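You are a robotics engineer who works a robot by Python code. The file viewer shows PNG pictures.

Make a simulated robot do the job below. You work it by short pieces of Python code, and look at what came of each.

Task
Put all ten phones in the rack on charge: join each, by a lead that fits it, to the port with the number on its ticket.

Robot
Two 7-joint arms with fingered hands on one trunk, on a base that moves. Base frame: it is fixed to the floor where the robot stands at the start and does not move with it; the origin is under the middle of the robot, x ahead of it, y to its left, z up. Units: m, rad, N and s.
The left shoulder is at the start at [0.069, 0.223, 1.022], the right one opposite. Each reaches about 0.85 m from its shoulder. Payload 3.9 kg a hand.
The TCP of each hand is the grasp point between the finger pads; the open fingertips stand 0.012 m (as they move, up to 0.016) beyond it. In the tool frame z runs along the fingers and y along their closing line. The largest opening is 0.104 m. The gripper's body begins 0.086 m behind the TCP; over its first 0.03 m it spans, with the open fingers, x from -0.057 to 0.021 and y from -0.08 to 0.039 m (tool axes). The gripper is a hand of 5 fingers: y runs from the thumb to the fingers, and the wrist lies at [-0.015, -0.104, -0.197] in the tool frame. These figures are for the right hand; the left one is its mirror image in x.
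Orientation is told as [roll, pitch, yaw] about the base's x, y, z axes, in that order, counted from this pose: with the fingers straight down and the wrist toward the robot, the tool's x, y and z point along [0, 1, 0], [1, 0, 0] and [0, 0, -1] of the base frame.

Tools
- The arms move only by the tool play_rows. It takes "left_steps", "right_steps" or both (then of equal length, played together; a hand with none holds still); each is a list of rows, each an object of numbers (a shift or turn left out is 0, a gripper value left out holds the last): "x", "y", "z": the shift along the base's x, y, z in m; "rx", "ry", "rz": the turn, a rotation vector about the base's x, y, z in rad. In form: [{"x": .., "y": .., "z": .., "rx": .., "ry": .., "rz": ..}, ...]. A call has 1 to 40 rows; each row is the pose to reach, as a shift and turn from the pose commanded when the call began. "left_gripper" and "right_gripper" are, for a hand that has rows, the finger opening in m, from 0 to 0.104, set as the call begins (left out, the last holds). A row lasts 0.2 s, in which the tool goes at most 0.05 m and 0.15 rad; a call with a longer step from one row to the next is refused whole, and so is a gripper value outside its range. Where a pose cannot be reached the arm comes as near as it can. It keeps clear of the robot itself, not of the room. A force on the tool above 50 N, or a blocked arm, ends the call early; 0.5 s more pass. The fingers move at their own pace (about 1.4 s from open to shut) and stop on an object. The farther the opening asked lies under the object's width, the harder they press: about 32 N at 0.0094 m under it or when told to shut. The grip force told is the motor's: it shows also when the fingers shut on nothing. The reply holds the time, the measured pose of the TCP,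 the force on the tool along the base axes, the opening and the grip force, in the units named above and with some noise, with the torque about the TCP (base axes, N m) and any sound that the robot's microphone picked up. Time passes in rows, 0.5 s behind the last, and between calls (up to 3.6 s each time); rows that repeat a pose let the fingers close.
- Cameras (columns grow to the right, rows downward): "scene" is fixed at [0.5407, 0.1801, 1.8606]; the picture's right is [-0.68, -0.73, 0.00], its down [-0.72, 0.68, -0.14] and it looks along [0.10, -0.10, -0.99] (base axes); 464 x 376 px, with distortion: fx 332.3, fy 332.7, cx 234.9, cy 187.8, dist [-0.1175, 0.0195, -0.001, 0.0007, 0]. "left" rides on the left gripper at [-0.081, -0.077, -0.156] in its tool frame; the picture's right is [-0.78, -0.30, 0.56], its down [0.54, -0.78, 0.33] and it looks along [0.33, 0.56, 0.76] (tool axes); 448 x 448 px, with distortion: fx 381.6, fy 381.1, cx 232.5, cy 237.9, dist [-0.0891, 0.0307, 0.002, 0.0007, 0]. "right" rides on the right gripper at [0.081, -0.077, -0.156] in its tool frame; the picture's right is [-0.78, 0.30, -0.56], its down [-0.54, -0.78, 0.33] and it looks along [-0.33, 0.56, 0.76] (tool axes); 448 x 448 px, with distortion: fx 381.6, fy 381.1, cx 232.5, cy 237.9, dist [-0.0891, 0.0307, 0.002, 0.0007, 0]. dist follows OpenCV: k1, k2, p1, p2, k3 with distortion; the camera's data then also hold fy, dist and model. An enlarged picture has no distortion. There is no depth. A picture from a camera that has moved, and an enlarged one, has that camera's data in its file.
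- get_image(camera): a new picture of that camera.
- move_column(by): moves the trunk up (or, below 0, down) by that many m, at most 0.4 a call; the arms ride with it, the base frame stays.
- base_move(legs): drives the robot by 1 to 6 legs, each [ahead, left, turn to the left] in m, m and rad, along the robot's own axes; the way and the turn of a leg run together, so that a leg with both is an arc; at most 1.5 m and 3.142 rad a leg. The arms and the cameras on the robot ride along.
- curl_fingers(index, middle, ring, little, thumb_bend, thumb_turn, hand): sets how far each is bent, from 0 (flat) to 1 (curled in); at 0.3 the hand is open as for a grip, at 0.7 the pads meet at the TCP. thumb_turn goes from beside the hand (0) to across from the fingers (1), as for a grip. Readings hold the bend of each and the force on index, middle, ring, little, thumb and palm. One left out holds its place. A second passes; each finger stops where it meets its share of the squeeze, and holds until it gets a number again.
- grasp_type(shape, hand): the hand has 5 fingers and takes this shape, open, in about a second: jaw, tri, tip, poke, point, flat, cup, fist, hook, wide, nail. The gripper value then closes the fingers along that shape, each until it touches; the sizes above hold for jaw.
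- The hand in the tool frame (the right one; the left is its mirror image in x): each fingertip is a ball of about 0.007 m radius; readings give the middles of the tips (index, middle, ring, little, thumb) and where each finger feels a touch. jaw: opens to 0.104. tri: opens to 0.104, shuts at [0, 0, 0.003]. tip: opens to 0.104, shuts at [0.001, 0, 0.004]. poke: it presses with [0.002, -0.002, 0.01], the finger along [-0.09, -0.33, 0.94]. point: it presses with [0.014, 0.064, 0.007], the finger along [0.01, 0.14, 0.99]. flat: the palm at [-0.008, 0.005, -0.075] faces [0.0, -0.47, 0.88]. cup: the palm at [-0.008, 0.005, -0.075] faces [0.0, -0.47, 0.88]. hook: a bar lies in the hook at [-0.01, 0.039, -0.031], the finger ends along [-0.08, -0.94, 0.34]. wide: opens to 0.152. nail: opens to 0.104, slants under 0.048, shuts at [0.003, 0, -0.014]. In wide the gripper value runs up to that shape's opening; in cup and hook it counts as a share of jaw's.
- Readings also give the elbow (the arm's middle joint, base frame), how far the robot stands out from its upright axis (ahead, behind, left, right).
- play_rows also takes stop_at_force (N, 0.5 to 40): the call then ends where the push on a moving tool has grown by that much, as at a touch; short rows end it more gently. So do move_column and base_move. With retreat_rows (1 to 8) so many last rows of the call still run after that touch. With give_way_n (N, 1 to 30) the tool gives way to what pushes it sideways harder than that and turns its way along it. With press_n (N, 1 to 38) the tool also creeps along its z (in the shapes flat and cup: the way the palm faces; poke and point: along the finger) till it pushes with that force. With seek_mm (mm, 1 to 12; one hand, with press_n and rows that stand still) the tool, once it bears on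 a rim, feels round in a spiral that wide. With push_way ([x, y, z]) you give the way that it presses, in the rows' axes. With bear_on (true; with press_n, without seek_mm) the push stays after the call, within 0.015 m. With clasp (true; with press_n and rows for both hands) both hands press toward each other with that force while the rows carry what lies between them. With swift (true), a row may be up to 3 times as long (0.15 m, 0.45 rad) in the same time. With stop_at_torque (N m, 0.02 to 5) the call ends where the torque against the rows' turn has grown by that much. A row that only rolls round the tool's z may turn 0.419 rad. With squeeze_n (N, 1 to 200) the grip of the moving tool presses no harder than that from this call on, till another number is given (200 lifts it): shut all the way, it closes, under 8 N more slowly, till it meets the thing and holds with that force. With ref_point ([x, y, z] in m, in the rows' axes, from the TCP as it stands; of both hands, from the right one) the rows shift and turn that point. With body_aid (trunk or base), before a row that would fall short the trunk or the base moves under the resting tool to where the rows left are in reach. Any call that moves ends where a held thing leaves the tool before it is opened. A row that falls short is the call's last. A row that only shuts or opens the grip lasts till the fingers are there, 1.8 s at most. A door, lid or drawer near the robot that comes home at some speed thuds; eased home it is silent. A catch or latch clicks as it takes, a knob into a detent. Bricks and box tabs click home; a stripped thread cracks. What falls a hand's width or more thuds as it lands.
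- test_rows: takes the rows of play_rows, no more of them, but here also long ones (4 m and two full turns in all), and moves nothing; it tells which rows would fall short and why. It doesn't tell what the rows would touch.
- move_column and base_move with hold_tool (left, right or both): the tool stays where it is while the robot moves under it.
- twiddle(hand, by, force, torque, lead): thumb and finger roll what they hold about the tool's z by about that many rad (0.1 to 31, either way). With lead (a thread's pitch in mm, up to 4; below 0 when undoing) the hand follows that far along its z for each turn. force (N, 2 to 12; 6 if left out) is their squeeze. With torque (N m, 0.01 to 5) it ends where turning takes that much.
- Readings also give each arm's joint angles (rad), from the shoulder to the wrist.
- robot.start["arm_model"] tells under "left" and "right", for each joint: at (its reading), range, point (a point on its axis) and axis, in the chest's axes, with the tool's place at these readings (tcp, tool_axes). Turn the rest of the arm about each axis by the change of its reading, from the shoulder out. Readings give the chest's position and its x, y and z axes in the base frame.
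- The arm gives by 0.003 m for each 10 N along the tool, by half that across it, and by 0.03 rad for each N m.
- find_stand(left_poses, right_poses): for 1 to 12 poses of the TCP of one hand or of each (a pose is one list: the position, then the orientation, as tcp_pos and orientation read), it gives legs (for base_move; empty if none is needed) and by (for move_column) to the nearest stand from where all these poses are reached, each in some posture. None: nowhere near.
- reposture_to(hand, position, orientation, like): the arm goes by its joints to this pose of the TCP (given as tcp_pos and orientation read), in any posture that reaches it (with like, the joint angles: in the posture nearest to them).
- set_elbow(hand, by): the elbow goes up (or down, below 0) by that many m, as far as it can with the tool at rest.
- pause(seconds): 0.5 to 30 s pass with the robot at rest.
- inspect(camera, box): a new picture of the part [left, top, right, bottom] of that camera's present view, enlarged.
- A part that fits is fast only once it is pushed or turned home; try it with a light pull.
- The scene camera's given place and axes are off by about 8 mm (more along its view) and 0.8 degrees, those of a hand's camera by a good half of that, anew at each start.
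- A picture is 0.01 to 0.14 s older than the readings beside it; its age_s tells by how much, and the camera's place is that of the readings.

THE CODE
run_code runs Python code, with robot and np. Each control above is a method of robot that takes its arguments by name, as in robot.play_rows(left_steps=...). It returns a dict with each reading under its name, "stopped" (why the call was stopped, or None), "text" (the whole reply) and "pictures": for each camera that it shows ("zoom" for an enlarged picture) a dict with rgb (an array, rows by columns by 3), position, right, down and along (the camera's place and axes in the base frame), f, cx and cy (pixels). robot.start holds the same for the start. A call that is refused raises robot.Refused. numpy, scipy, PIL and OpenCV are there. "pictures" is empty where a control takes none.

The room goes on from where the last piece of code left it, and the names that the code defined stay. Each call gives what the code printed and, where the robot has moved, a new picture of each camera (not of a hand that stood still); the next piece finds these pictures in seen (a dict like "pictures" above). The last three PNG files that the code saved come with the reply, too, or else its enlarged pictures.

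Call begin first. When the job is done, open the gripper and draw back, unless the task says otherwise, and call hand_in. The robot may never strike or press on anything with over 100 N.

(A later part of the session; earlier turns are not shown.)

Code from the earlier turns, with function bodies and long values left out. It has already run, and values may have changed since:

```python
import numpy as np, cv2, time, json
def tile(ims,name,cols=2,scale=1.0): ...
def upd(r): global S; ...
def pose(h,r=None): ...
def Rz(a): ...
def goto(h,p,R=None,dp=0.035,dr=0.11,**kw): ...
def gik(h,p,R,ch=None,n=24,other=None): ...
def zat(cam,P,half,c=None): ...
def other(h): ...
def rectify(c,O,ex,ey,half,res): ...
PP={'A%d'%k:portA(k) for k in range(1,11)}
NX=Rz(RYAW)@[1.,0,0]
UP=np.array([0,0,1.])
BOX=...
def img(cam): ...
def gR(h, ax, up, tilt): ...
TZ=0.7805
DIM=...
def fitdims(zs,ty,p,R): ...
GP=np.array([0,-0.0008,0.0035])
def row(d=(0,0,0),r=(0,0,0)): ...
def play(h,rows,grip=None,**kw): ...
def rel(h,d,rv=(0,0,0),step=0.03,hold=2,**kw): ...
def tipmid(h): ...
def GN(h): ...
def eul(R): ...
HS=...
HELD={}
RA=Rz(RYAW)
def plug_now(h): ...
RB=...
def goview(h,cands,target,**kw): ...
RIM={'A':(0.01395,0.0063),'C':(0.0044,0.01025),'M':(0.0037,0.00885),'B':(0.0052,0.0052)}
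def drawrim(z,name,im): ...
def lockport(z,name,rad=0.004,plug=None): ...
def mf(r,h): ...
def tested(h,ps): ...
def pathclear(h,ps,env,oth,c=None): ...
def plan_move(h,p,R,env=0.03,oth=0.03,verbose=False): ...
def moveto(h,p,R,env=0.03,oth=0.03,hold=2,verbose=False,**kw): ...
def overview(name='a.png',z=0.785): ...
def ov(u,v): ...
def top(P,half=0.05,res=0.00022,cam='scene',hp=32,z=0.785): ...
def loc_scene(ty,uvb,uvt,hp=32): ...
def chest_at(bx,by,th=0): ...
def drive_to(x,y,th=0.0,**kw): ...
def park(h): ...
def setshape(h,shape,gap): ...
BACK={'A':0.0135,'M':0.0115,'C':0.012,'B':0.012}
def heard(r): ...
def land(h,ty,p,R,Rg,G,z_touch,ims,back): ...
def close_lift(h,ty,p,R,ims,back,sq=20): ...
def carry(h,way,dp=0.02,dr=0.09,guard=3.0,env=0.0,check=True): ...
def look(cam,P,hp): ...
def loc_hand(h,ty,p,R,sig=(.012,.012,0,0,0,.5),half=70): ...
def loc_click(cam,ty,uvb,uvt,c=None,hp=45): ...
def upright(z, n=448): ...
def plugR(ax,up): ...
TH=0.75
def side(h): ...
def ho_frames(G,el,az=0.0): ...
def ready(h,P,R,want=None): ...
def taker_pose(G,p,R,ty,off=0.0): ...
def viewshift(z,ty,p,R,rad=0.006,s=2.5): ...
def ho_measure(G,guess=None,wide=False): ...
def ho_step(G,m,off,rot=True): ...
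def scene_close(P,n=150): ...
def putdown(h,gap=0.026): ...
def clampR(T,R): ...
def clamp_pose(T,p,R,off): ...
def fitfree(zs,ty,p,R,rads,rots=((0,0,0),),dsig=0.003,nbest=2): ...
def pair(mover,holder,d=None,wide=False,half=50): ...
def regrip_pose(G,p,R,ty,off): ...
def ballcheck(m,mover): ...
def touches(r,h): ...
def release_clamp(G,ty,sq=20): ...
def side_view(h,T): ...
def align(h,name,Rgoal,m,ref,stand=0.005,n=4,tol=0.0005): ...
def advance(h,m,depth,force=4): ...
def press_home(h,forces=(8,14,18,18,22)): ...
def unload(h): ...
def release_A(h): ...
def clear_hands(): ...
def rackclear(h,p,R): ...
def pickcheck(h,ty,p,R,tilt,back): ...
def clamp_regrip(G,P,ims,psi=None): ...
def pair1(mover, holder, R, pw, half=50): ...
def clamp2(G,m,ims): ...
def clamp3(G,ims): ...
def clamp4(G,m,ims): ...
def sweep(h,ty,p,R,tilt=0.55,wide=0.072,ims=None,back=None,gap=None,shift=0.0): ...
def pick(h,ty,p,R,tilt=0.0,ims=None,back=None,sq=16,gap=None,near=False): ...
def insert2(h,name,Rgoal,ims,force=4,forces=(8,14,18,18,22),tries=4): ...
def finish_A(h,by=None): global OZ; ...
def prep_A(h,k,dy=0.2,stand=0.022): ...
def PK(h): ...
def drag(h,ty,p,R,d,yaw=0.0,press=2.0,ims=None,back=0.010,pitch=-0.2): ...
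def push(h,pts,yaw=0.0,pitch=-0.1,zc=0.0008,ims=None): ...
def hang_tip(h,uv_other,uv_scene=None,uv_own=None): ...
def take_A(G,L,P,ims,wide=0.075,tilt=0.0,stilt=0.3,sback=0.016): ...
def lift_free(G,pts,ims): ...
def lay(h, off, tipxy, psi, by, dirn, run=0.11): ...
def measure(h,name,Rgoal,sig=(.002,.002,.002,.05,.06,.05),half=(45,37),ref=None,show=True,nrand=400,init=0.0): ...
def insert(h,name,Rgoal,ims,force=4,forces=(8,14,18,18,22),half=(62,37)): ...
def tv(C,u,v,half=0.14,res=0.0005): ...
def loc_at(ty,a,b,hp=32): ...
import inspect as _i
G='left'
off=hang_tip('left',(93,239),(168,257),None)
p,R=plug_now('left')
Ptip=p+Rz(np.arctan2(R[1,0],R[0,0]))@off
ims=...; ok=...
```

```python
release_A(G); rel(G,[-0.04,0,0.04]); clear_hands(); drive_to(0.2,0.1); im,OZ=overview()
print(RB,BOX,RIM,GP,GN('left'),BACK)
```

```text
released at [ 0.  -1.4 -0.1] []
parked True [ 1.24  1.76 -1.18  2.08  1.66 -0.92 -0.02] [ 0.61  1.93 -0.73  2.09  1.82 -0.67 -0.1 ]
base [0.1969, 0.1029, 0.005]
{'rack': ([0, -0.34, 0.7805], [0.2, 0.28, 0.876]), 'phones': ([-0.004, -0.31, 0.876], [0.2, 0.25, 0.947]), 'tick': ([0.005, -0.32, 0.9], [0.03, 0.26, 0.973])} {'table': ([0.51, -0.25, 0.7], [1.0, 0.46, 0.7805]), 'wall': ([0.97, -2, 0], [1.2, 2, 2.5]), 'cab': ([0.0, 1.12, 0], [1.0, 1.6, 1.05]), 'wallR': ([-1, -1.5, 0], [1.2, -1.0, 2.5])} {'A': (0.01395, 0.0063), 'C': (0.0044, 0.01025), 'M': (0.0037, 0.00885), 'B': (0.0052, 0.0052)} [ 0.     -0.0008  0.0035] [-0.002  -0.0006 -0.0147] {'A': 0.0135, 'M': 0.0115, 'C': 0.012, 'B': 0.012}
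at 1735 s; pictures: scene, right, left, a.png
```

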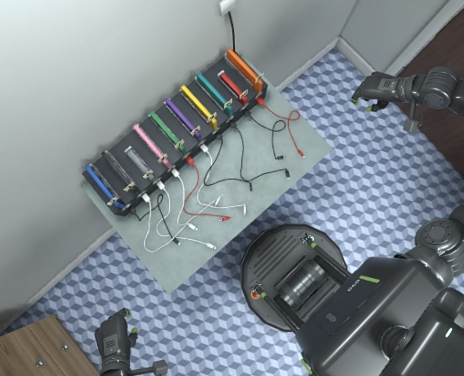

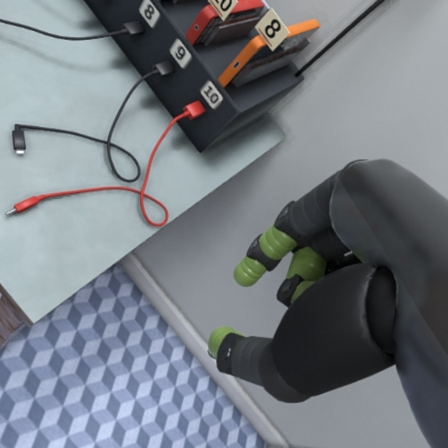

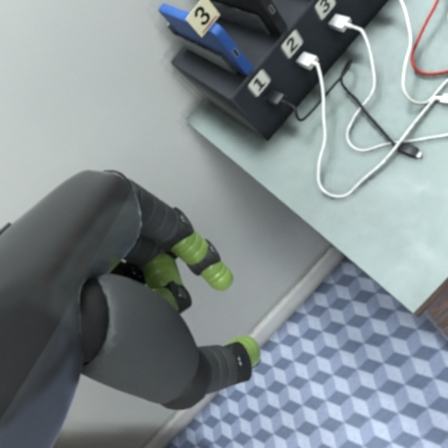

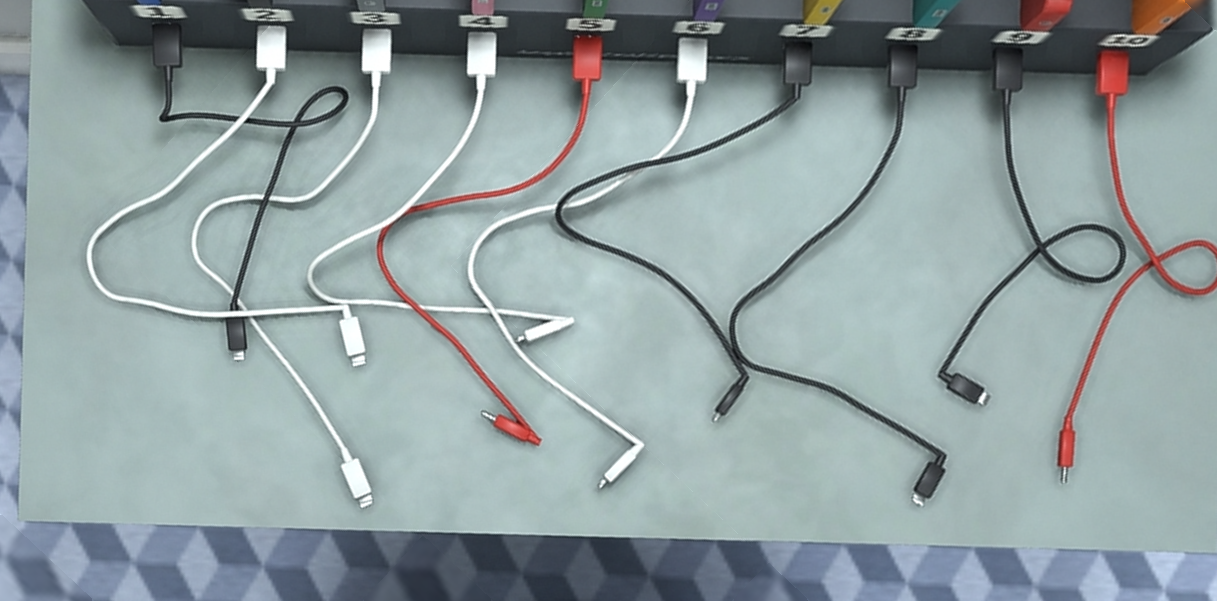

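```python
def RP_(h): return plugR(NX,-side(h)*-1*np.array(RA[:,1]))
print(RP_('right').round(2))
for h,name in (('right','P10'),('left','P7')):
    s=side(h); Rp=RP_(h); Rg=gR(h,NX,Rp[:,2],TH); p=PP[name]-0.016*NX-Rg@GP
    print(h,name,p,eul(Rg),rackclear(h,p,Rg))
    for bx in (0.1,0.17,0.23):
        for dy in (-0.15,0,0.1,0.2):
            ch=chest_at(bx,PP[name][1]-s*dy,0.0); o=gik(h,p,Rg,ch,n=10)
            if o: print(' ',bx,dy,[ (round(k['m'],2),round(k['env'],2),round(k['body'],2),k['q'].round(1).tolist()) for k in o[:2]])
            else: print(' ',bx,dy,None)
print(HS)
```

```text
[[ 1.   -0.   -0.03]
 [-0.03  0.   -1.  ]
 [ 0.    1.   -0.  ]]
right P10 [ 0.793  -0.1825  0.9108] [-90.    0.  -44.8] (0.0186, 17)
  0.1 -0.15 [(0.35, 0.22, 0.17, [1.4, -0.0, -1.8, 0.8, -1.7, 0.4, 0.2]), (0.12, 0.2, 0.11, [0.9, -0.3, -0.4, 0.8, 0.5, -0.8, 2.8])]
  0.1 0 [(0.76, 0.21, 0.21, [1.2, 0.4, -1.3, 1.1, -1.9, 0.5, -0.1]), (0.43, 0.22, 0.22, [1.6, 0.3, -2.1, 1.1, -1.2, 0.1, -0.1])]
  0.1 0.1 [(0.82, 0.2, 0.2, [0.9, 0.4, -0.7, 1.2, -2.0, 0.9, -0.5]), (0.96, 0.21, 0.24, [1.1, 0.6, -1.2, 1.2, -1.7, 0.6, -0.4])]
  0.1 0.2 [(0.87, 0.18, 0.2, [0.8, 0.5, -0.4, 1.1, -1.9, 1.0, -0.8]), (1.08, 0.21, 0.27, [1.2, 0.7, -1.4, 1.1, -1.2, 0.6, -0.8])]
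  0.17 -0.15 [(0.51, 0.22, 0.19, [1.4, 0.1, -1.7, 1.2, 0.8, -0.5, -2.3]), (0.48, 0.22, 0.19, [1.3, 0.1, -1.6, 1.2, -2.4, 0.6, 0.7])]
  0.17 0 [(0.62, 0.22, 0.24, [1.3, 0.5, -1.7, 1.5, -2.2, 0.4, 0.5]), (0.63, 0.21, 0.22, [1.1, 0.5, -1.3, 1.5, -2.2, 0.6, 0.2])]
  0.17 0.1 [(0.69, 0.18, 0.18, [0.7, 0.5, -0.5, 1.5, -2.2, 1.0, -0.3]), (0.87, 0.22, 0.27, [1.3, 0.7, -1.7, 1.5, -1.9, 0.3, 0.1])]
  0.17 0.2 [(1.02, 0.21, 0.29, [1.1, 0.9, -1.3, 1.5, -1.5, 0.5, -0.5]), (0.53, 0.12, 0.1, [0.5, 0.1, 0.2, 1.5, 0.8, -1.4, 2.3])]
  0.23 -0.15 [(0.59, 0.21, 0.2, [1.3, 0.2, -1.7, 1.5, 0.5, -0.7, -2.1]), (0.26, 0.21, 0.19, [1.3, 0.2, -1.6, 1.5, -2.6, 0.7, 0.9])]
  0.23 0 [(0.75, 0.22, 0.22, [1.4, 0.6, -1.8, 1.8, 0.6, -0.5, -2.2]), (0.43, 0.2, 0.19, [0.8, 0.5, -1.0, 1.8, -2.4, 0.8, 0.3])]
  0.23 0.1 [(0.68, 0.2, 0.22, [0.7, 0.7, -0.8, 1.8, -2.2, 0.8, -0.0]), (0.68, 0.22, 0.24, [1.1, 0.9, -1.4, 1.8, -2.2, 0.5, 0.3])]
  0.23 0.2 [(0.77, 0.17, 0.22, [0.4, 0.6, -0.3, 1.7, -2.0, 1.1, -0.5]), (0.77, 0.22, 0.29, [1.3, 1.1, -1.7, 1.7, -1.6, 0.3, -0.2])]
left P7 [0.7989 0.003  0.9105] [ -90.     0.  -138.8] (0.0182, 17)
  0.1 -0.15 [(0.34, 0.18, 0.17, [1.4, -0.1, -1.8, 0.7, -1.3, 0.3, -0.2]), (0.32, 0.18, 0.16, [1.2, -0.1, -1.2, 0.7, -2.0, 0.6, -0.2])]
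  0.1 0 [(0.7, 0.18, 0.19, [1.1, 0.3, -1.0, 1.0, -1.9, 0.7, -0.4]), (0.59, 0.18, 0.22, [1.5, 0.3, -2.0, 1.0, -1.0, 0.3, -0.5])]
  0.1 0.1 [(0.84, 0.18, 0.21, [1.0, 0.4, -0.8, 1.1, -1.8, 0.8, -0.6]), (0.65, 0.18, 0.24, [1.5, 0.5, -1.9, 1.1, -0.7, 0.3, -0.9])]
  0.1 0.2 [(0.61, 0.19, 0.26, [1.5, 0.7, -2.0, 1.0, -0.4, 0.5, -1.3]), (0.96, 0.19, 0.26, [1.3, 0.7, -1.5, 1.0, -1.0, 0.6, -1.0])]
  0.17 -0.15 [(0.53, 0.16, 0.18, [1.2, 0.1, -1.4, 1.2, -2.3, 0.6, 0.4]), (0.48, 0.16, 0.19, [1.5, 0.1, -2.0, 1.2, 0.9, -0.3, -2.3])]
  0.17 0 [(0.8, 0.17, 0.22, [1.1, 0.5, -1.3, 1.4, -2.1, 0.6, 0.0]), (0.46, 0.17, 0.24, [1.6, 0.4, -2.1, 1.4, 1.0, -0.2, -2.4])]
  0.17 0.1 [(1.04, 0.18, 0.25, [1.0, 0.7, -1.2, 1.5, -1.8, 0.6, -0.3]), (0.48, 0.11, 0.09, [0.6, 0.1, -0.0, 1.5, 0.7, -1.3, 2.4])]
  0.17 0.2 [(0.62, 0.18, 0.29, [1.2, 0.9, -1.5, 1.4, 2.0, -0.5, 2.4]), (1.11, 0.18, 0.25, [0.8, 0.7, -0.7, 1.4, -1.7, 0.9, -0.7])]
  0.23 -0.15 [(0.59, 0.15, 0.2, [1.5, 0.2, -1.9, 1.5, 0.6, -0.5, -2.1]), (0.36, 0.15, 0.19, [1.2, 0.2, -1.5, 1.5, -2.5, 0.7, 0.7])]
  0.23 0 [(0.61, 0.16, 0.23, [1.5, 0.6, -2.0, 1.7, 0.6, -0.4, -2.2]), (0.58, 0.16, 0.22, [1.0, 0.6, -1.3, 1.7, -2.3, 0.7, 0.3])]
  0.23 0.1 [(0.77, 0.17, 0.25, [1.0, 0.8, -1.3, 1.7, -2.0, 0.6, -0.0]), (0.43, 0.09, 0.05, [0.4, 0.0, 0.0, 1.7, 0.7, -1.4, 2.4])]
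  0.23 0.2 [(0.84, 0.18, 0.29, [1.2, 1.1, -1.6, 1.7, -1.3, 0.4, -0.6]), (0.62, 0.1, 0.14, [0.4, 0.3, 0.0, 1.7, 1.0, -1.4, 2.4])]
[[ 0.002   0.03   -0.018   0.009 ]
 [ 0.003   0.045  -0.036   0.011 ]
 [ 0.004   0.03   -0.07    0.015 ]
 [ 0.001  -0.034  -0.021   0.009 ]
 [ 0.003  -0.04   -0.045   0.011 ]
 [ 0.005  -0.04   -0.075   0.02  ]
 [-0.011   0.015  -0.038   0.01  ]
 [-0.027   0.015  -0.045   0.01  ]
 [-0.041   0.012  -0.056   0.01  ]
 [-0.036  -0.008  -0.065   0.009 ]
 [-0.04    0.025  -0.08    0.015 ]
 [-0.018  -0.015  -0.1     0.036 ]
 [-0.016  -0.055  -0.13    0.038 ]
 [-0.015  -0.075  -0.16    0.042 ]
 [-0.015  -0.104  -0.197   0.05  ]
 [ 0.0856 -0.0853 -0.1665  0.02  ]
 [ 0.05   -0.078  -0.16    0.01  ]
 [ 0.002   0.     -0.014   0.008 ]]
at 1735 s; pictures: none, as the robot has not moved
```

```python
drive_to(0.17,0.02)
T=PP['P10']
r=goview('right',[T+RA@np.array(d) for d in ([-0.19,-0.03,0.06],[-0.21,-0.05,0.08],[-0.23,-0.04,0.1])],T)
z=zat('right',T,37); z2,s,d=lockport(z,'P10'); print(s,d)
z9=zat('right',PP['P9'],37); z92,s9,d9=lockport(z9,'P9'); print(s9,d9)
z8=zat('right',PP['P8'],37); z82,s8,d8=lockport(z8,'P8'); print(s8,d8)
z7=zat('right',PP['P7'],37); z72,s7,d7=lockport(z7,'P7'); print(s7,d7)
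tile([z['rgb'],z9['rgb'],z8['rgb'],z7['rgb'],drawrim(z2,'P10',z['rgb'].copy()),zat('scene',[0.9,-0.1,0.9],45)],'a.png',3,1)
```

```text
base [0.1713, 0.0211, 0.006]
view right [ 0.6   -0.224  0.992] -1.0 (230, 90) err 0.0000 m 0.43 env 0.058 arm 0.228 body 0.248 oth 0.532 n 8 q [ 0.65  0.88 -0.63  1.72  0.73 -0.88  0.06]
0.8822491485491712 [-0.0003 -0.0002 -0.0004]
0.9386808948300783 [-0.0003 -0.0003 -0.0005]
0.0 [0. 0. 0.]
0.0 [0. 0. 0.]
at 1740 s; pictures: scene, right, left, a.png
```

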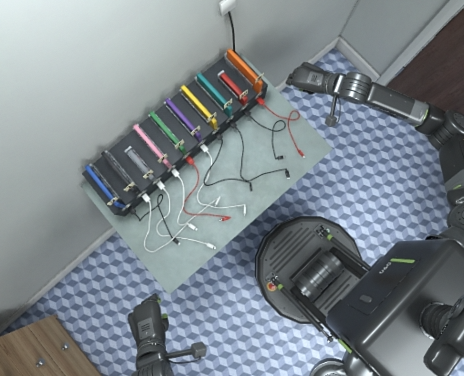

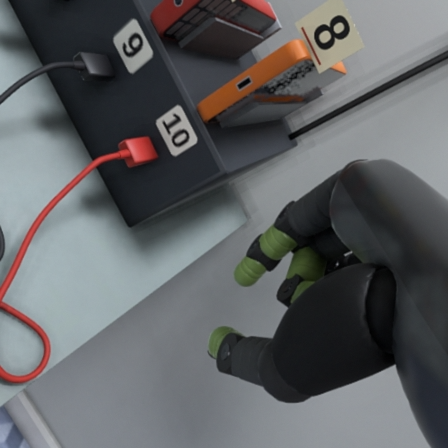

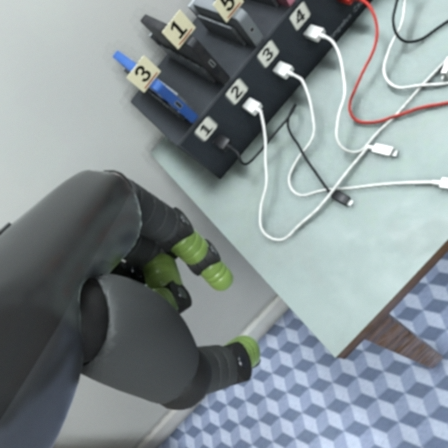

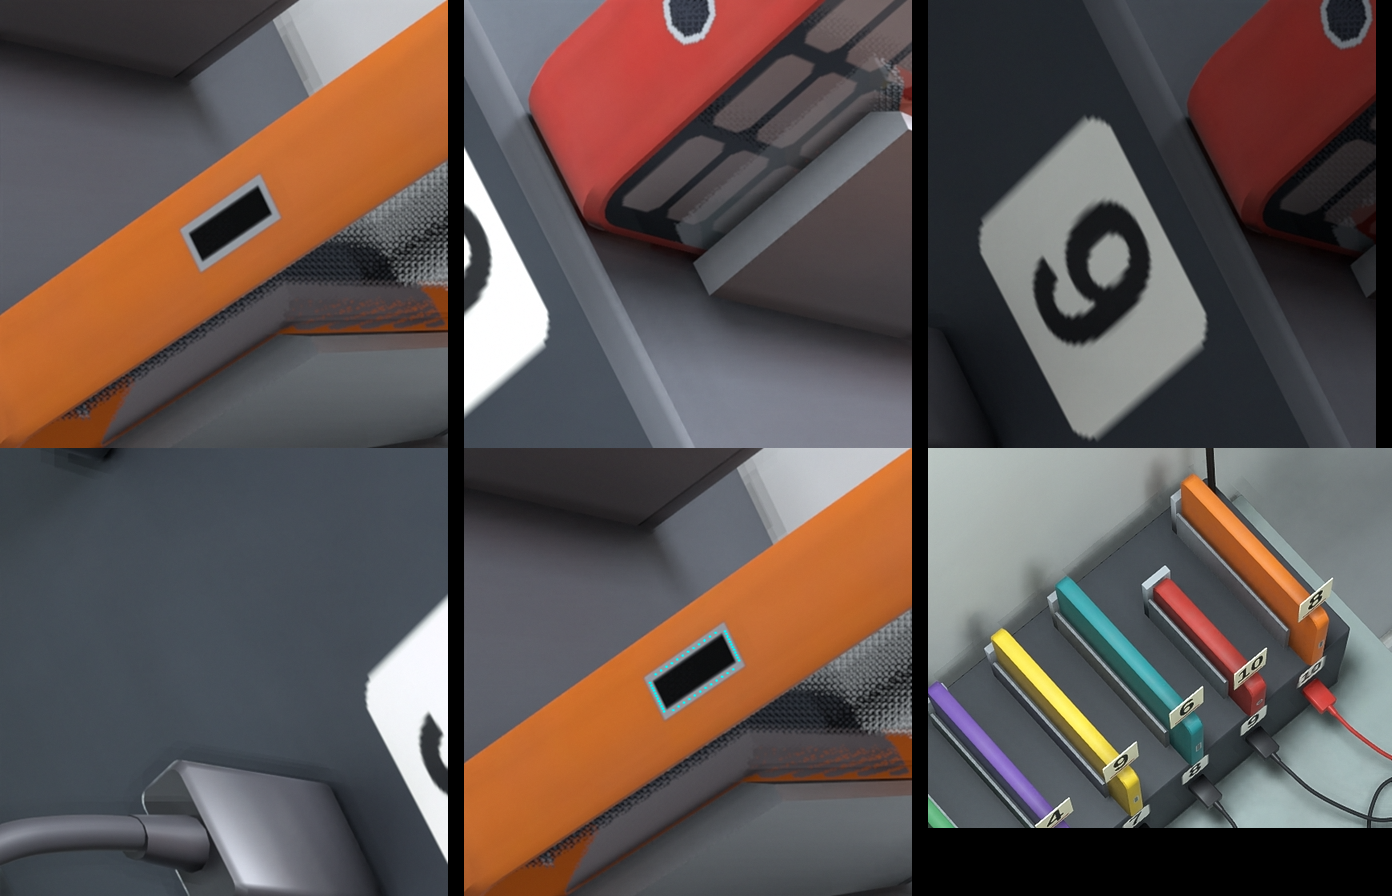

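```python
G='right'
L=loc_scene('M',(930,480),(918,503))
ims=[L[2]]
o=pick(G,'M',L[0],L[1],ims=ims); print(o); ims.append(img(G)); tile(ims,'a.png',4,0.75)
```

```text
M [ 0.5628 -0.0825  0.7838] psi 152 fit 0.76
  land: fit 0.55 corr [-1.   1.3] dyaw -2.8 height 16.2
  touch at -1.4 mm True
  gap 0.0064 -> 0.0039 grip 16.2 [13.2, 0.0, 0.0, 0.1, 13.0, 0.0]
  in hand [-0.9 -0.1 -1.7] [-3.7 -9.   1. ] fit 0.41
True
at 1755 s; pictures: scene, right, a.png
```

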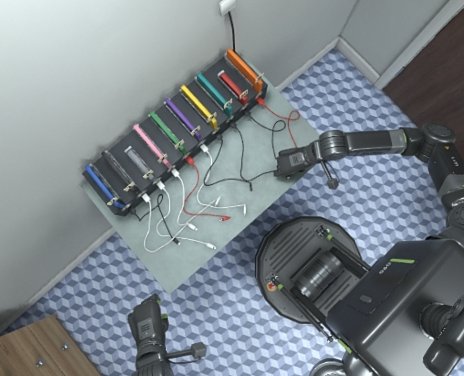

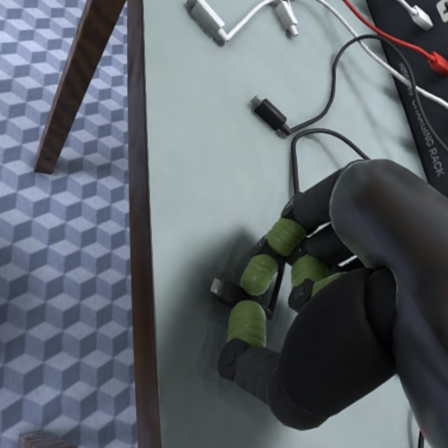

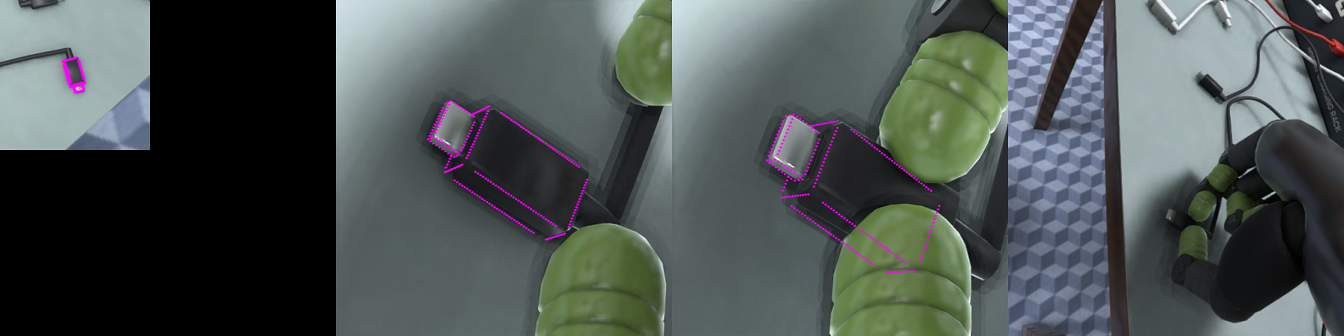

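```python
def to_clamp(G,P,ims,psi=None):
    T=other(G); ty=HELD[G]['ty']; psi=-side(G)*np.pi/2 if psi is None else psi
    if P is not None:
        p0,Rp=plug_now(G); Rf=Rz(psi); a0=np.arctan2(Rp[1,0],Rp[0,0]); da=(psi-a0+np.pi)%(2*np.pi)-np.pi
        mid=np.r_[(p0[:2]*0.5+np.array(P[:2])*0.5),max(p0[2],P[2]-0.03)]; mid[0]=min(mid[0],0.71)
        if carry(G,[(p0+[0,0,0.025],Rp),(mid,Rz(a0+da*0.6)),(np.array(P),Rf)],guard=3.0) is None: return None
    setshape(T,'tip',max(0.022,DIM[ty][2]+0.014))
    if S[G+'_grip_force']<2 or S[G+'_finger_gap']<0.0005: print('lost?',S[G+'_finger_gap']); return None
    pT,RT=clamp_pose(T,*plug_now(G),0.10)
    if moveto(T,pT,RT,oth=0.03) is None: return None
    goto(T,*clamp_pose(T,*plug_now(G),0.035),hold=3)
    m=pair(T,G,wide=True); ims+=m['ims']
    return m
ims=[]; m=to_clamp(G,[0.66,-0.06,0.92],ims); tile(ims,'a.png',2,1)
```

```text
carry err 0.0000 m 0.34 env 0.018 arm 0.158 body 0.165 oth 0.357 n 15 q [ 1.27  0.51 -1.34  1.87  0.7  -1.67  1.19]
STOPPED right stopped in row 10 (right hand): the held thing left the tool; the commanded pose is now the measured one
  F [ 0.2 -0.1  0.2] gap 0.0003 grip 15.8 [ 0.761  0.586 -0.89   2.072  0.564 -1.534  0.517] []
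Traceback (most recent call last):
  File "code134", line 14, in <module>
    ims=[]; m=to_clamp(G,[0.66,-0.06,0.92],ims); tile(ims,'a.png',2,1)
                                                 ~~~~^^^^^^^^^^^^^^^^^
  File "code2", line 7, in tile
    h=max(i.shape[0] for i in ims); w=max(i.shape[1] for i in ims)
ValueError: max() iterable argument is empty
at 1760 s; pictures: scene, right
```

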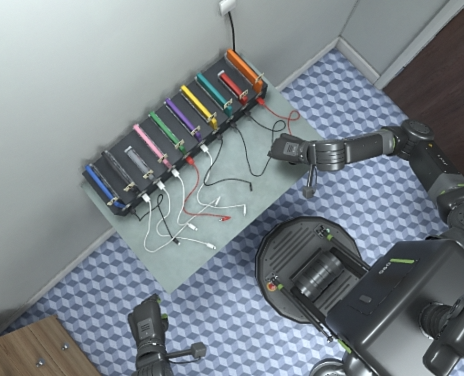

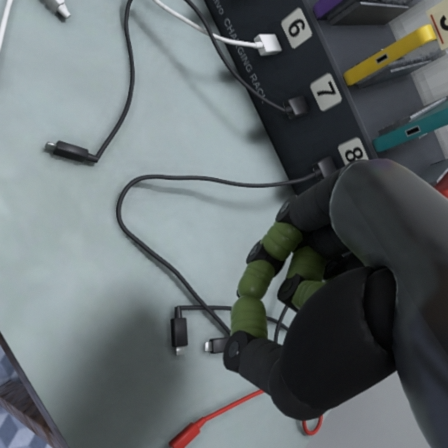

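```python
HELD.pop('right',None); setshape('right','nail',0.021)
rel('right',[0,-0.03,0.04])
c=img('right'); C=np.array([0.65,-0.1,0.785])
tile([c['rgb'],rectify(c,C,[0,-1.,0],[-1.,0,0],0.11,0.0005)],'a.png',2,1)
```

```text
at 1762 s; pictures: scene, right, a.png
```

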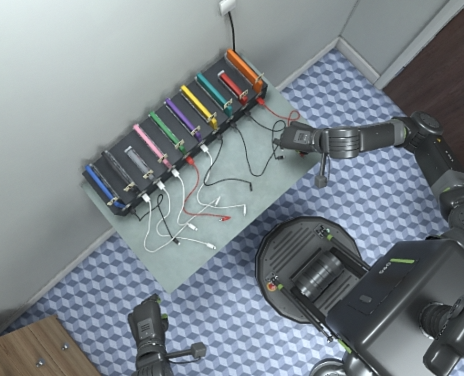

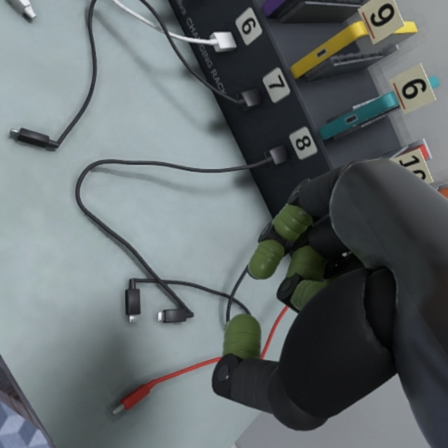

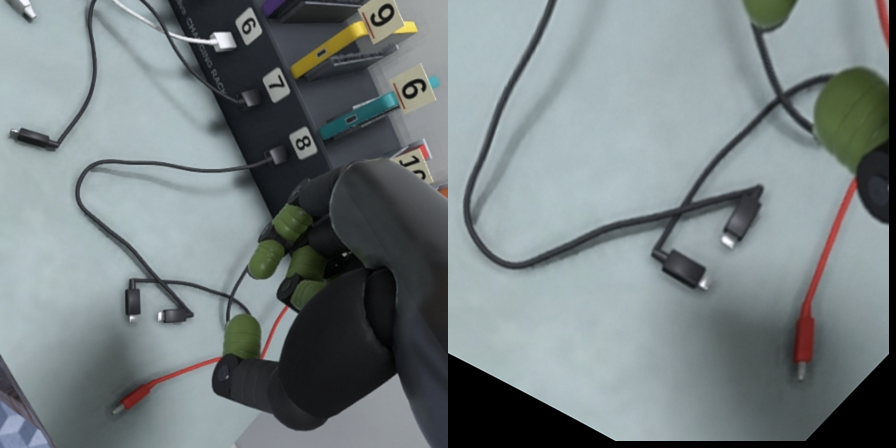

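```python
L=loc_click('right','M',(175,316),(158,316),hp=37)
L3=loc_click('right','M',(132,301),(132,322),hp=37)
L4=loc_click('right','B',(137,396),(113,411),hp=37)
tile([L[3]['rgb'],L[2],L3[2],L4[3]['rgb'],L4[2]],'a.png',3,1)
d,x=fitdims([L4[3]],'B',L4[0],L4[1]); print(d*1e3,x.round(2))
```

```text
M [ 0.6426 -0.1327  0.7838] psi 145 fit 0.59
M [ 0.6207 -0.1171  0.7838] psi -119 fit 0.63
B [ 0.5792 -0.1676  0.7845] psi 174 fit 0.61
[21.0262  8.8974  8.      9.1021  3.4642  3.5   ] [-0.97  0.9  -0.    0.1  -0.04 -0.    0.   -0.28  1.07  0.24  0.15  0.09]
at 1762 s; pictures: a.png
```

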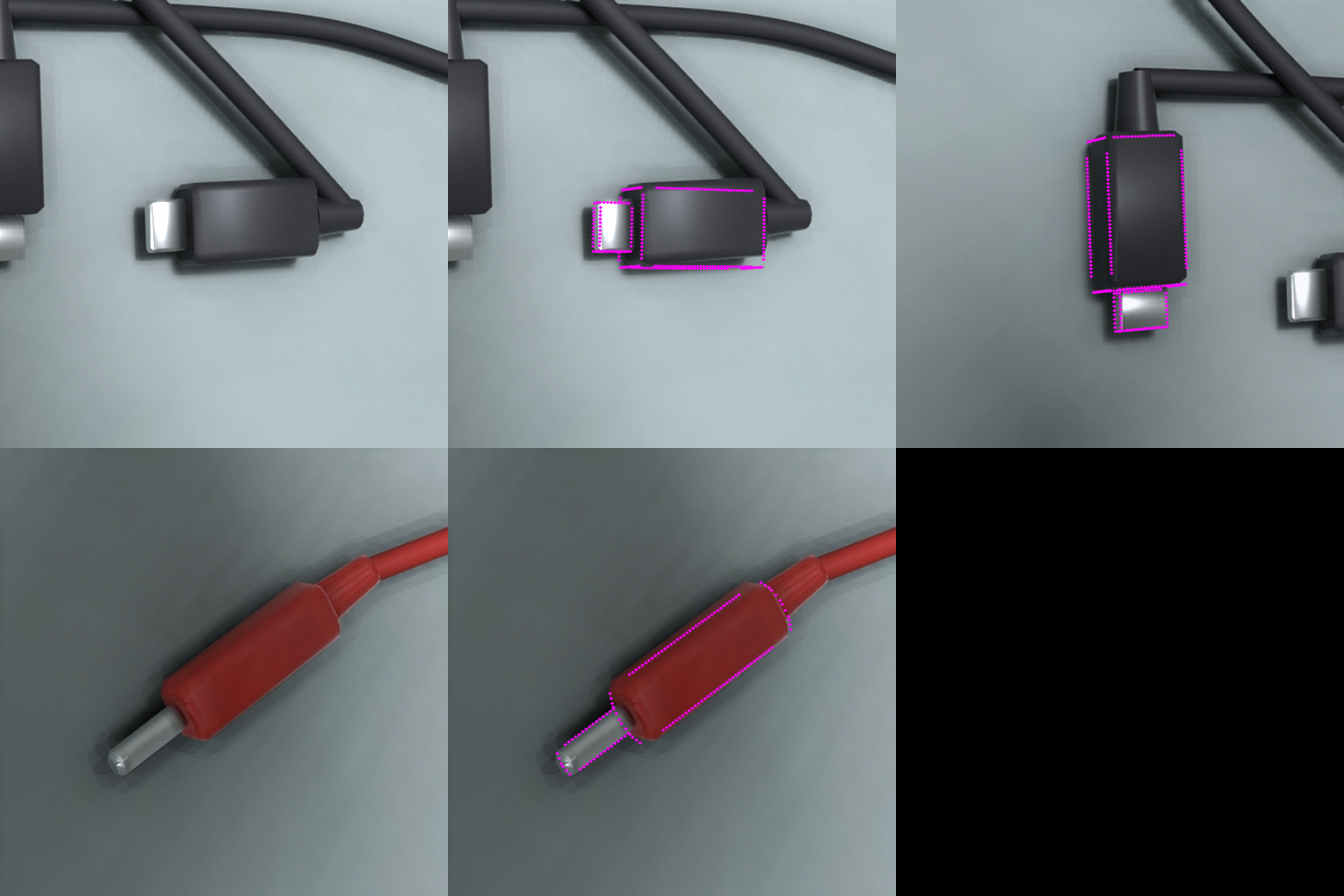

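```python
ims=[]
o=sweep(G,'M',L[0],L[1],tilt=0.3,wide=0.062,ims=ims,back=0.003,gap=0.016); print(o is not None)
rel(G,[0,0,0.02])
ims.append(zat(G,L[0],100)); tile(ims,'a.png',2,1)
```

```text
land: fit 0.22 corr [ 1.6 -2. ] dyaw 3.1 height 19.1
False
at 1768 s; pictures: scene, right, a.png
```

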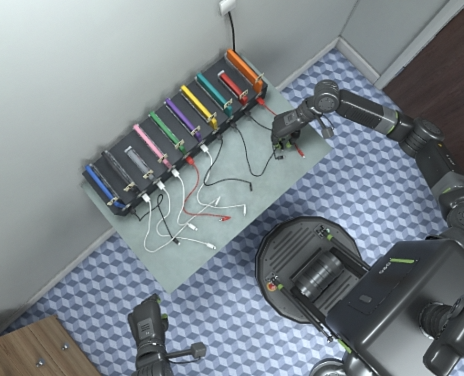

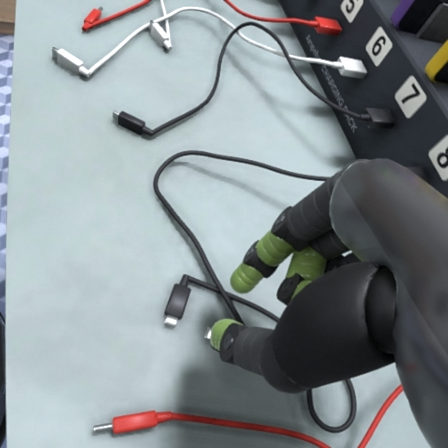

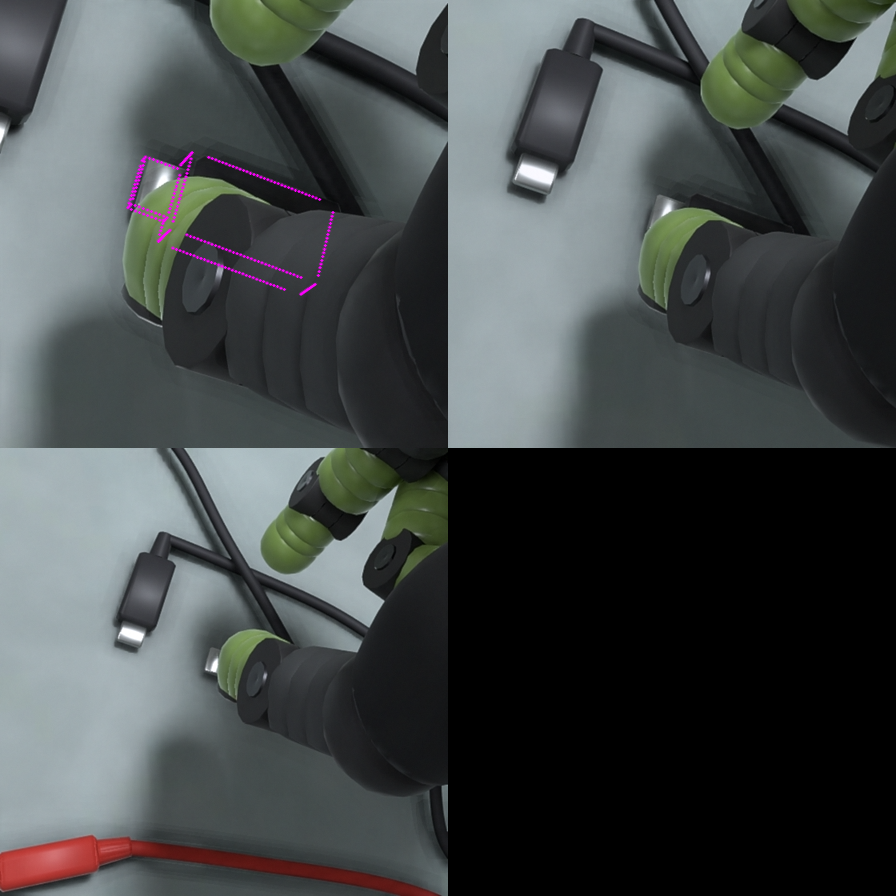

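```python
def sweep_at(h,g,psi,tilt=0.3,gap=0.016,wide=0.06,near=False,emax=0.0045):
    # land the two tips about table point g (closing line across psi) and spread them
    Rg=gR(h,Rz(psi)[:,0],UP,tilt); g=np.r_[g[:2],TZ+0.009]
    if rackclear(h,g-Rg@GP,Rg)[0]<0.008: print('too near the rack'); return False
    setshape(h,'tip',gap)
    if not near and moveto(h,g-Rg@GP+[0,0,0.055],Rg) is None: return False
    goto(h,g-Rg@GP+[0,0,0.014],Rg,hold=3)
    r=robot.play_rows(**{h+'_steps':[row([0,0,-0.002*k]) for k in range(1,12)]},stop_at_force=2.0); upd(r)
    ph,Rh=pose(h); e=(ph+Rh@GP)[2]-g[2]; print('  touch at %+.1f mm'%(e*1e3),bool(r['stopped']))
    ok=bool(r['stopped']) and e<emax
    if ok: play(h,[row([0,0,0.001])]*6,grip=wide)
    rel(h,[0,0,0.05]); return ok
psi=np.arctan2(L[1][1,0],L[1][0,0])
print(sweep_at(G,L[0]-0.003*L[1][:,0],psi,near=True,wide=0.062))
tile([zat(G,L[0],100)],'a.png',1,1)
```

```text
touch at -0.0 mm True
True
at 1774 s; pictures: scene, right, a.png
```

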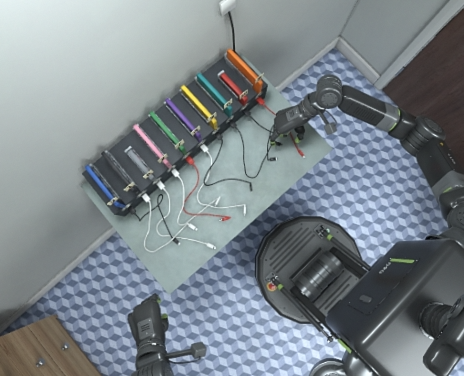

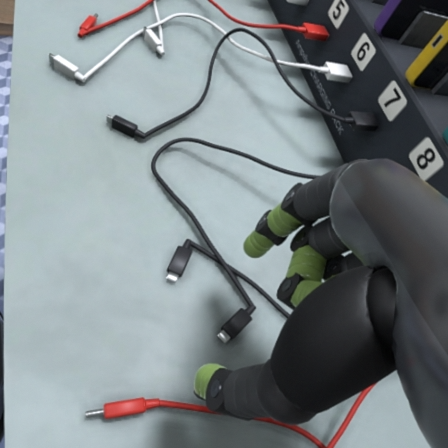

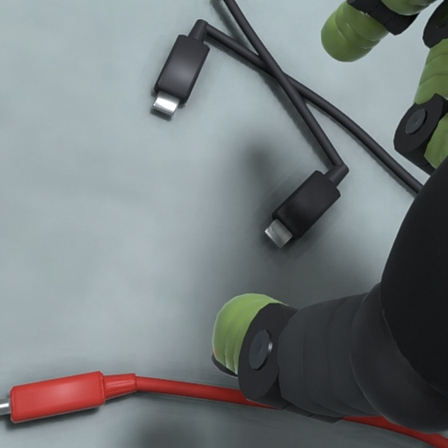

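```python
L=loc_click('right','M',(236,323),(221,339),hp=37)
ims=[L[2]]
o=pick(G,'M',L[0],L[1],ims=ims,sq=6,back=0.0145,near=False); print(o)
for i in range(4):
    r=upd(robot.pause(seconds=2)); print(r[G+'_finger_gap'],r[G+'_grip_force'],r.get(G+'_touch'))
ims.append(zat(G,plug_now(G)[0]-0.006*plug_now(G)[1][:,0],45)); tile(ims,'a.png',4,0.75)
```

```text
M [ 0.6582 -0.1389  0.7838] psi -149 fit 0.61
  land: fit 0.52 corr [-0.  -2.9] dyaw -3.0 height 16.2
  touch at -1.7 mm True
  gap 0.0071 -> 0.0068 grip 6.2 [4.7, 0.1, 0.1, 0.0, 4.8, 0.0]
  in hand [-0.1 -0.7  0.4] [ 1.  -6.4 -1. ] fit 0.43
True
0.0068 6.2 [[0.0019, 0.0045, -0.0113], None, None, None, [0.0022, -0.0071, -0.0127]]
0.0068 5.9 [[0.0017, 0.0034, -0.011], None, None, None, [0.0016, -0.0075, -0.0124]]
0.0068 6.5 [[0.0016, 0.0038, -0.0107], None, None, None, [0.0022, -0.0065, -0.0129]]
0.0068 6.0 [[0.0015, 0.0037, -0.011], None, None, None, [0.0022, -0.008, -0.0131]]
at 1797 s; pictures: scene, right, a.png
```

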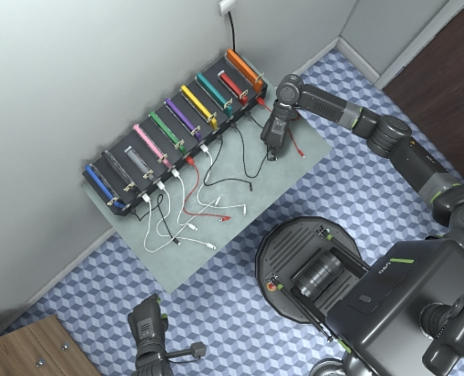

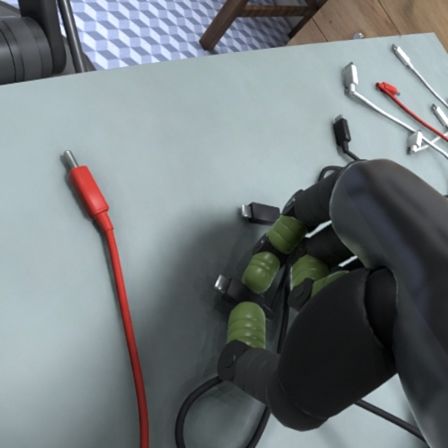

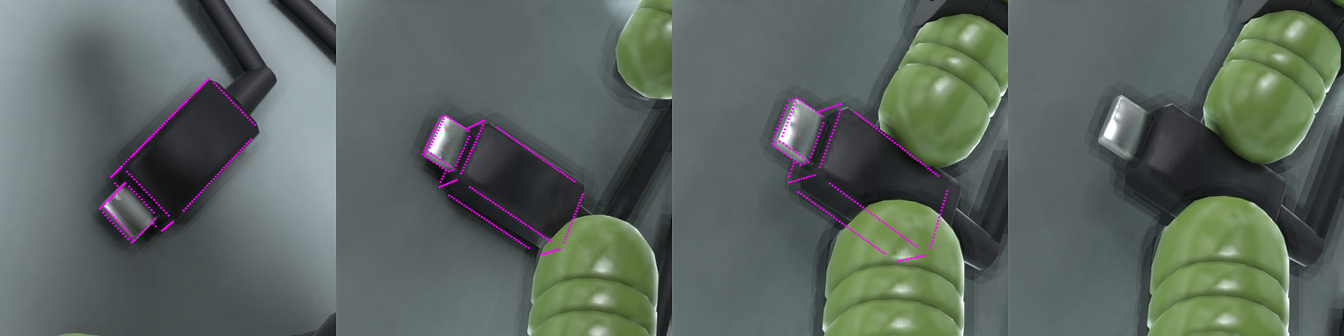

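```python
ims=[]; m=to_clamp(G,[0.66,-0.07,0.915],ims); print(m is not None)
if ims: tile(ims,'a.png',2,1)
```

```text
carry err 0.0000 m 0.34 env 0.017 arm 0.099 body 0.190 oth 0.374 n 26 q [ 1.04  0.55 -1.13  1.96  0.5  -1.67  1.08]
  F [ 0.3 -0.1  0.3] gap 0.0068 grip 5.8 [ 0.744  0.347 -0.742  1.962  0.227 -1.799  0.735] []
  fit 0.44 views differ [-1.1  1.9  0.8] rot [ 2.9  4.7 -0.2] left tips in plug frame [31.4  0.5  1.1]
True
at 1812 s; pictures: scene, right, left, a.png
```

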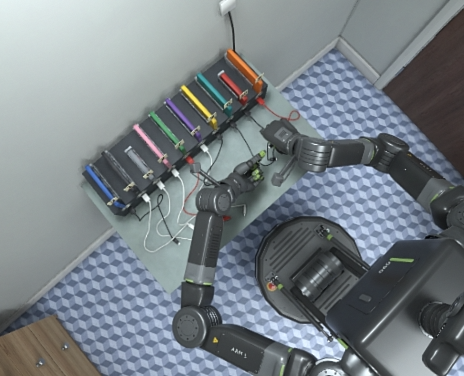

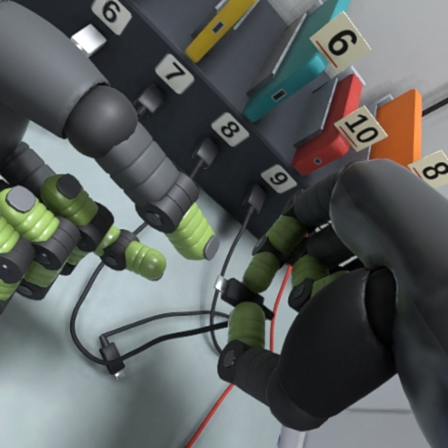

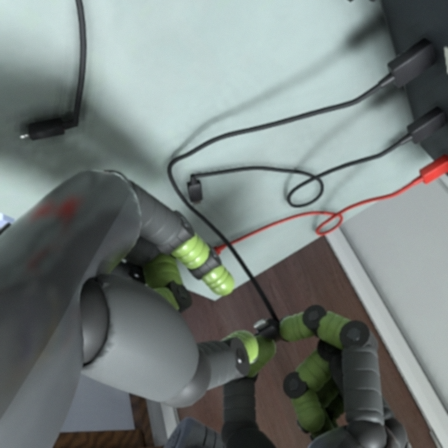

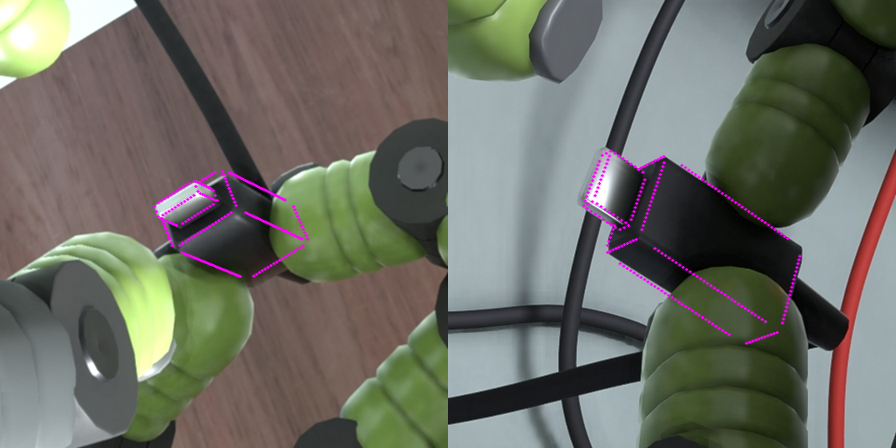

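```python
CB=0.004
_c3=clamp3; clamp3=lambda G,ims: True
ims=[]; ok=clamp2(G,m,ims); clamp3=_c3; print(ok)
p,R=plug_now(G); ims+=[zat('left',p-0.006*R[:,0],50),zat('right',p-0.006*R[:,0],50)]; tile(ims,'a.png',3,1)
print(S['right_finger_gap'],S['right_grip_force'],S['right_finger forces'],S['left_finger forces'])
```

```text
own view 0.35 left tips [-4.2 -0.8 -1.7]
  clamp 7.8 0.0 (array([-0.0012,  0.0002,  0.0039]), array([-0.0001, -0.0068,  0.0028])) [0.3 0.2 0.1]
True
0.0071 5.5 [5.7, 0.0, 0.0, 0.0, 6.4, 0.0] [11.5, 0.1, 0.0, 0.1, 8.9, 0.1]
at 1817 s; pictures: scene, left, a.png
```

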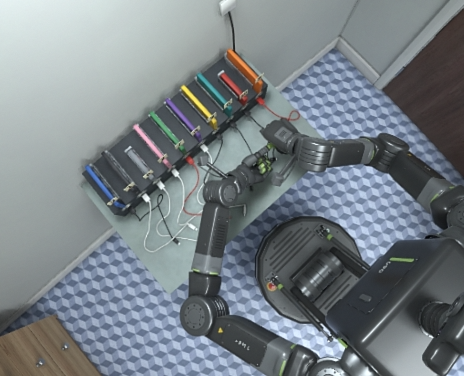

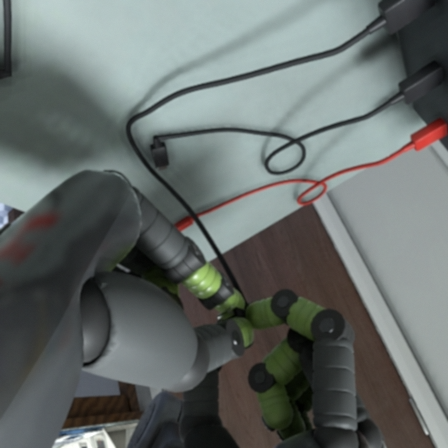

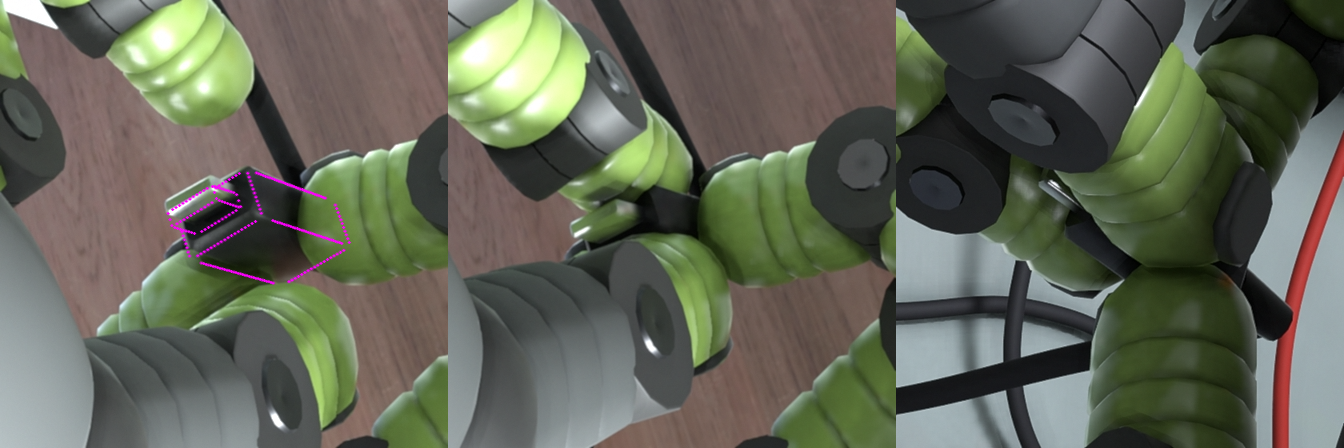

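```python
ims=[]; ok=clamp3(G,ims); print(ok); 
if ims: tile(ims,'a.png',3,1)
```

```text
fit 0.21 views differ [4.3 1.9 8.2] rot [  0.3  12.  -10.3] right tips in plug frame [-36.5  -3.   13.8]
poor fit
False
at 1828 s; pictures: scene, right, a.png
```

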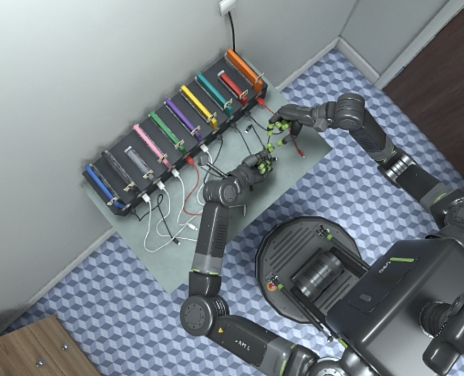

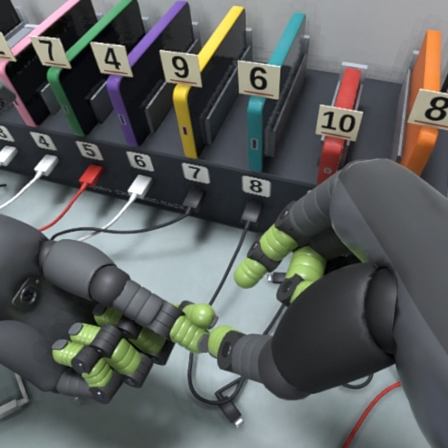

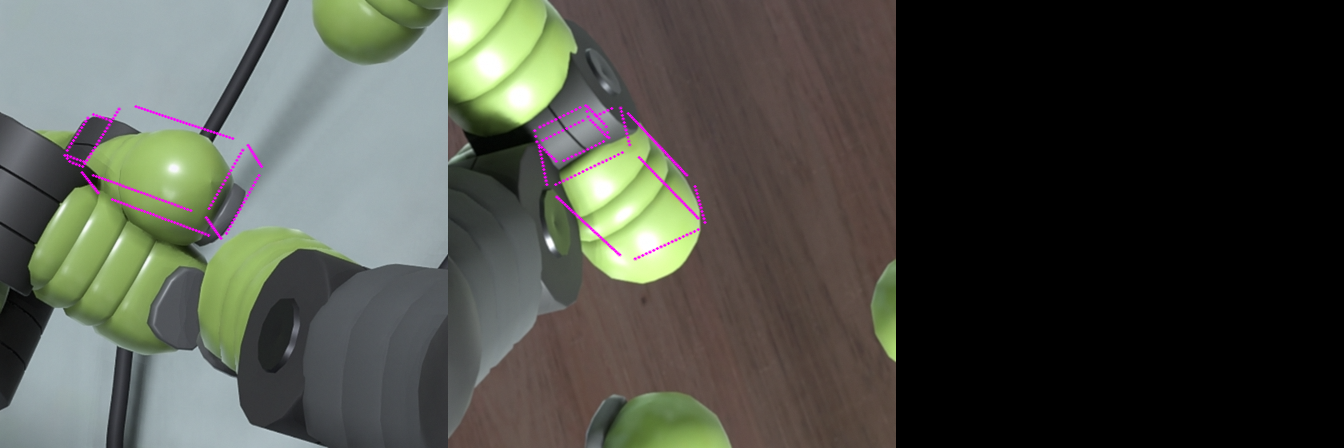

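```python
print(S['left_fingertips'],S['left_finger_gap'],S['left_grip_force'],S.get('left_touch'))
HELD.clear()
rel('right',[0,-0.04,0.04])
r=play('left',[row()]*4,grip=0.024); print(r['left_fingertips'])
rel('left',[0,0.06,0.02])
c=img('right'); C=np.array([0.67,-0.1,0.785])
tile([c['rgb'],rectify(img('left'),C,[0,-1.,0],[-1.,0,0],0.11,0.0005),top(C,0.11,0.0005,hp=50)],'a.png',3,1)
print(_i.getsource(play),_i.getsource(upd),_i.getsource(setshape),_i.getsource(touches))
```

```text
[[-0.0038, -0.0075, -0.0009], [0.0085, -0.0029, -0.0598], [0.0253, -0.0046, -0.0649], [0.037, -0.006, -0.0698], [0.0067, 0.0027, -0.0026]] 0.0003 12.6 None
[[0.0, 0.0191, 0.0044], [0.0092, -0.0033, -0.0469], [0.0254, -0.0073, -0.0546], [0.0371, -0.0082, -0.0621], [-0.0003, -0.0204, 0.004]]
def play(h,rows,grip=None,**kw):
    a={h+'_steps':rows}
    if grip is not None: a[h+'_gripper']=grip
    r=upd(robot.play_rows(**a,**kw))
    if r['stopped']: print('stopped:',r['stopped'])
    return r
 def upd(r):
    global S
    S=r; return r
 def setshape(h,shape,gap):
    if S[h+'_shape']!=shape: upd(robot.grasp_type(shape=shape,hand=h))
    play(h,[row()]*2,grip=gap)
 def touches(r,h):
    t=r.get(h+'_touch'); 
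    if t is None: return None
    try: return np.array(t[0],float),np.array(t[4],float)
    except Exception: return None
at 1832 s; pictures: scene, right, left, a.png
```

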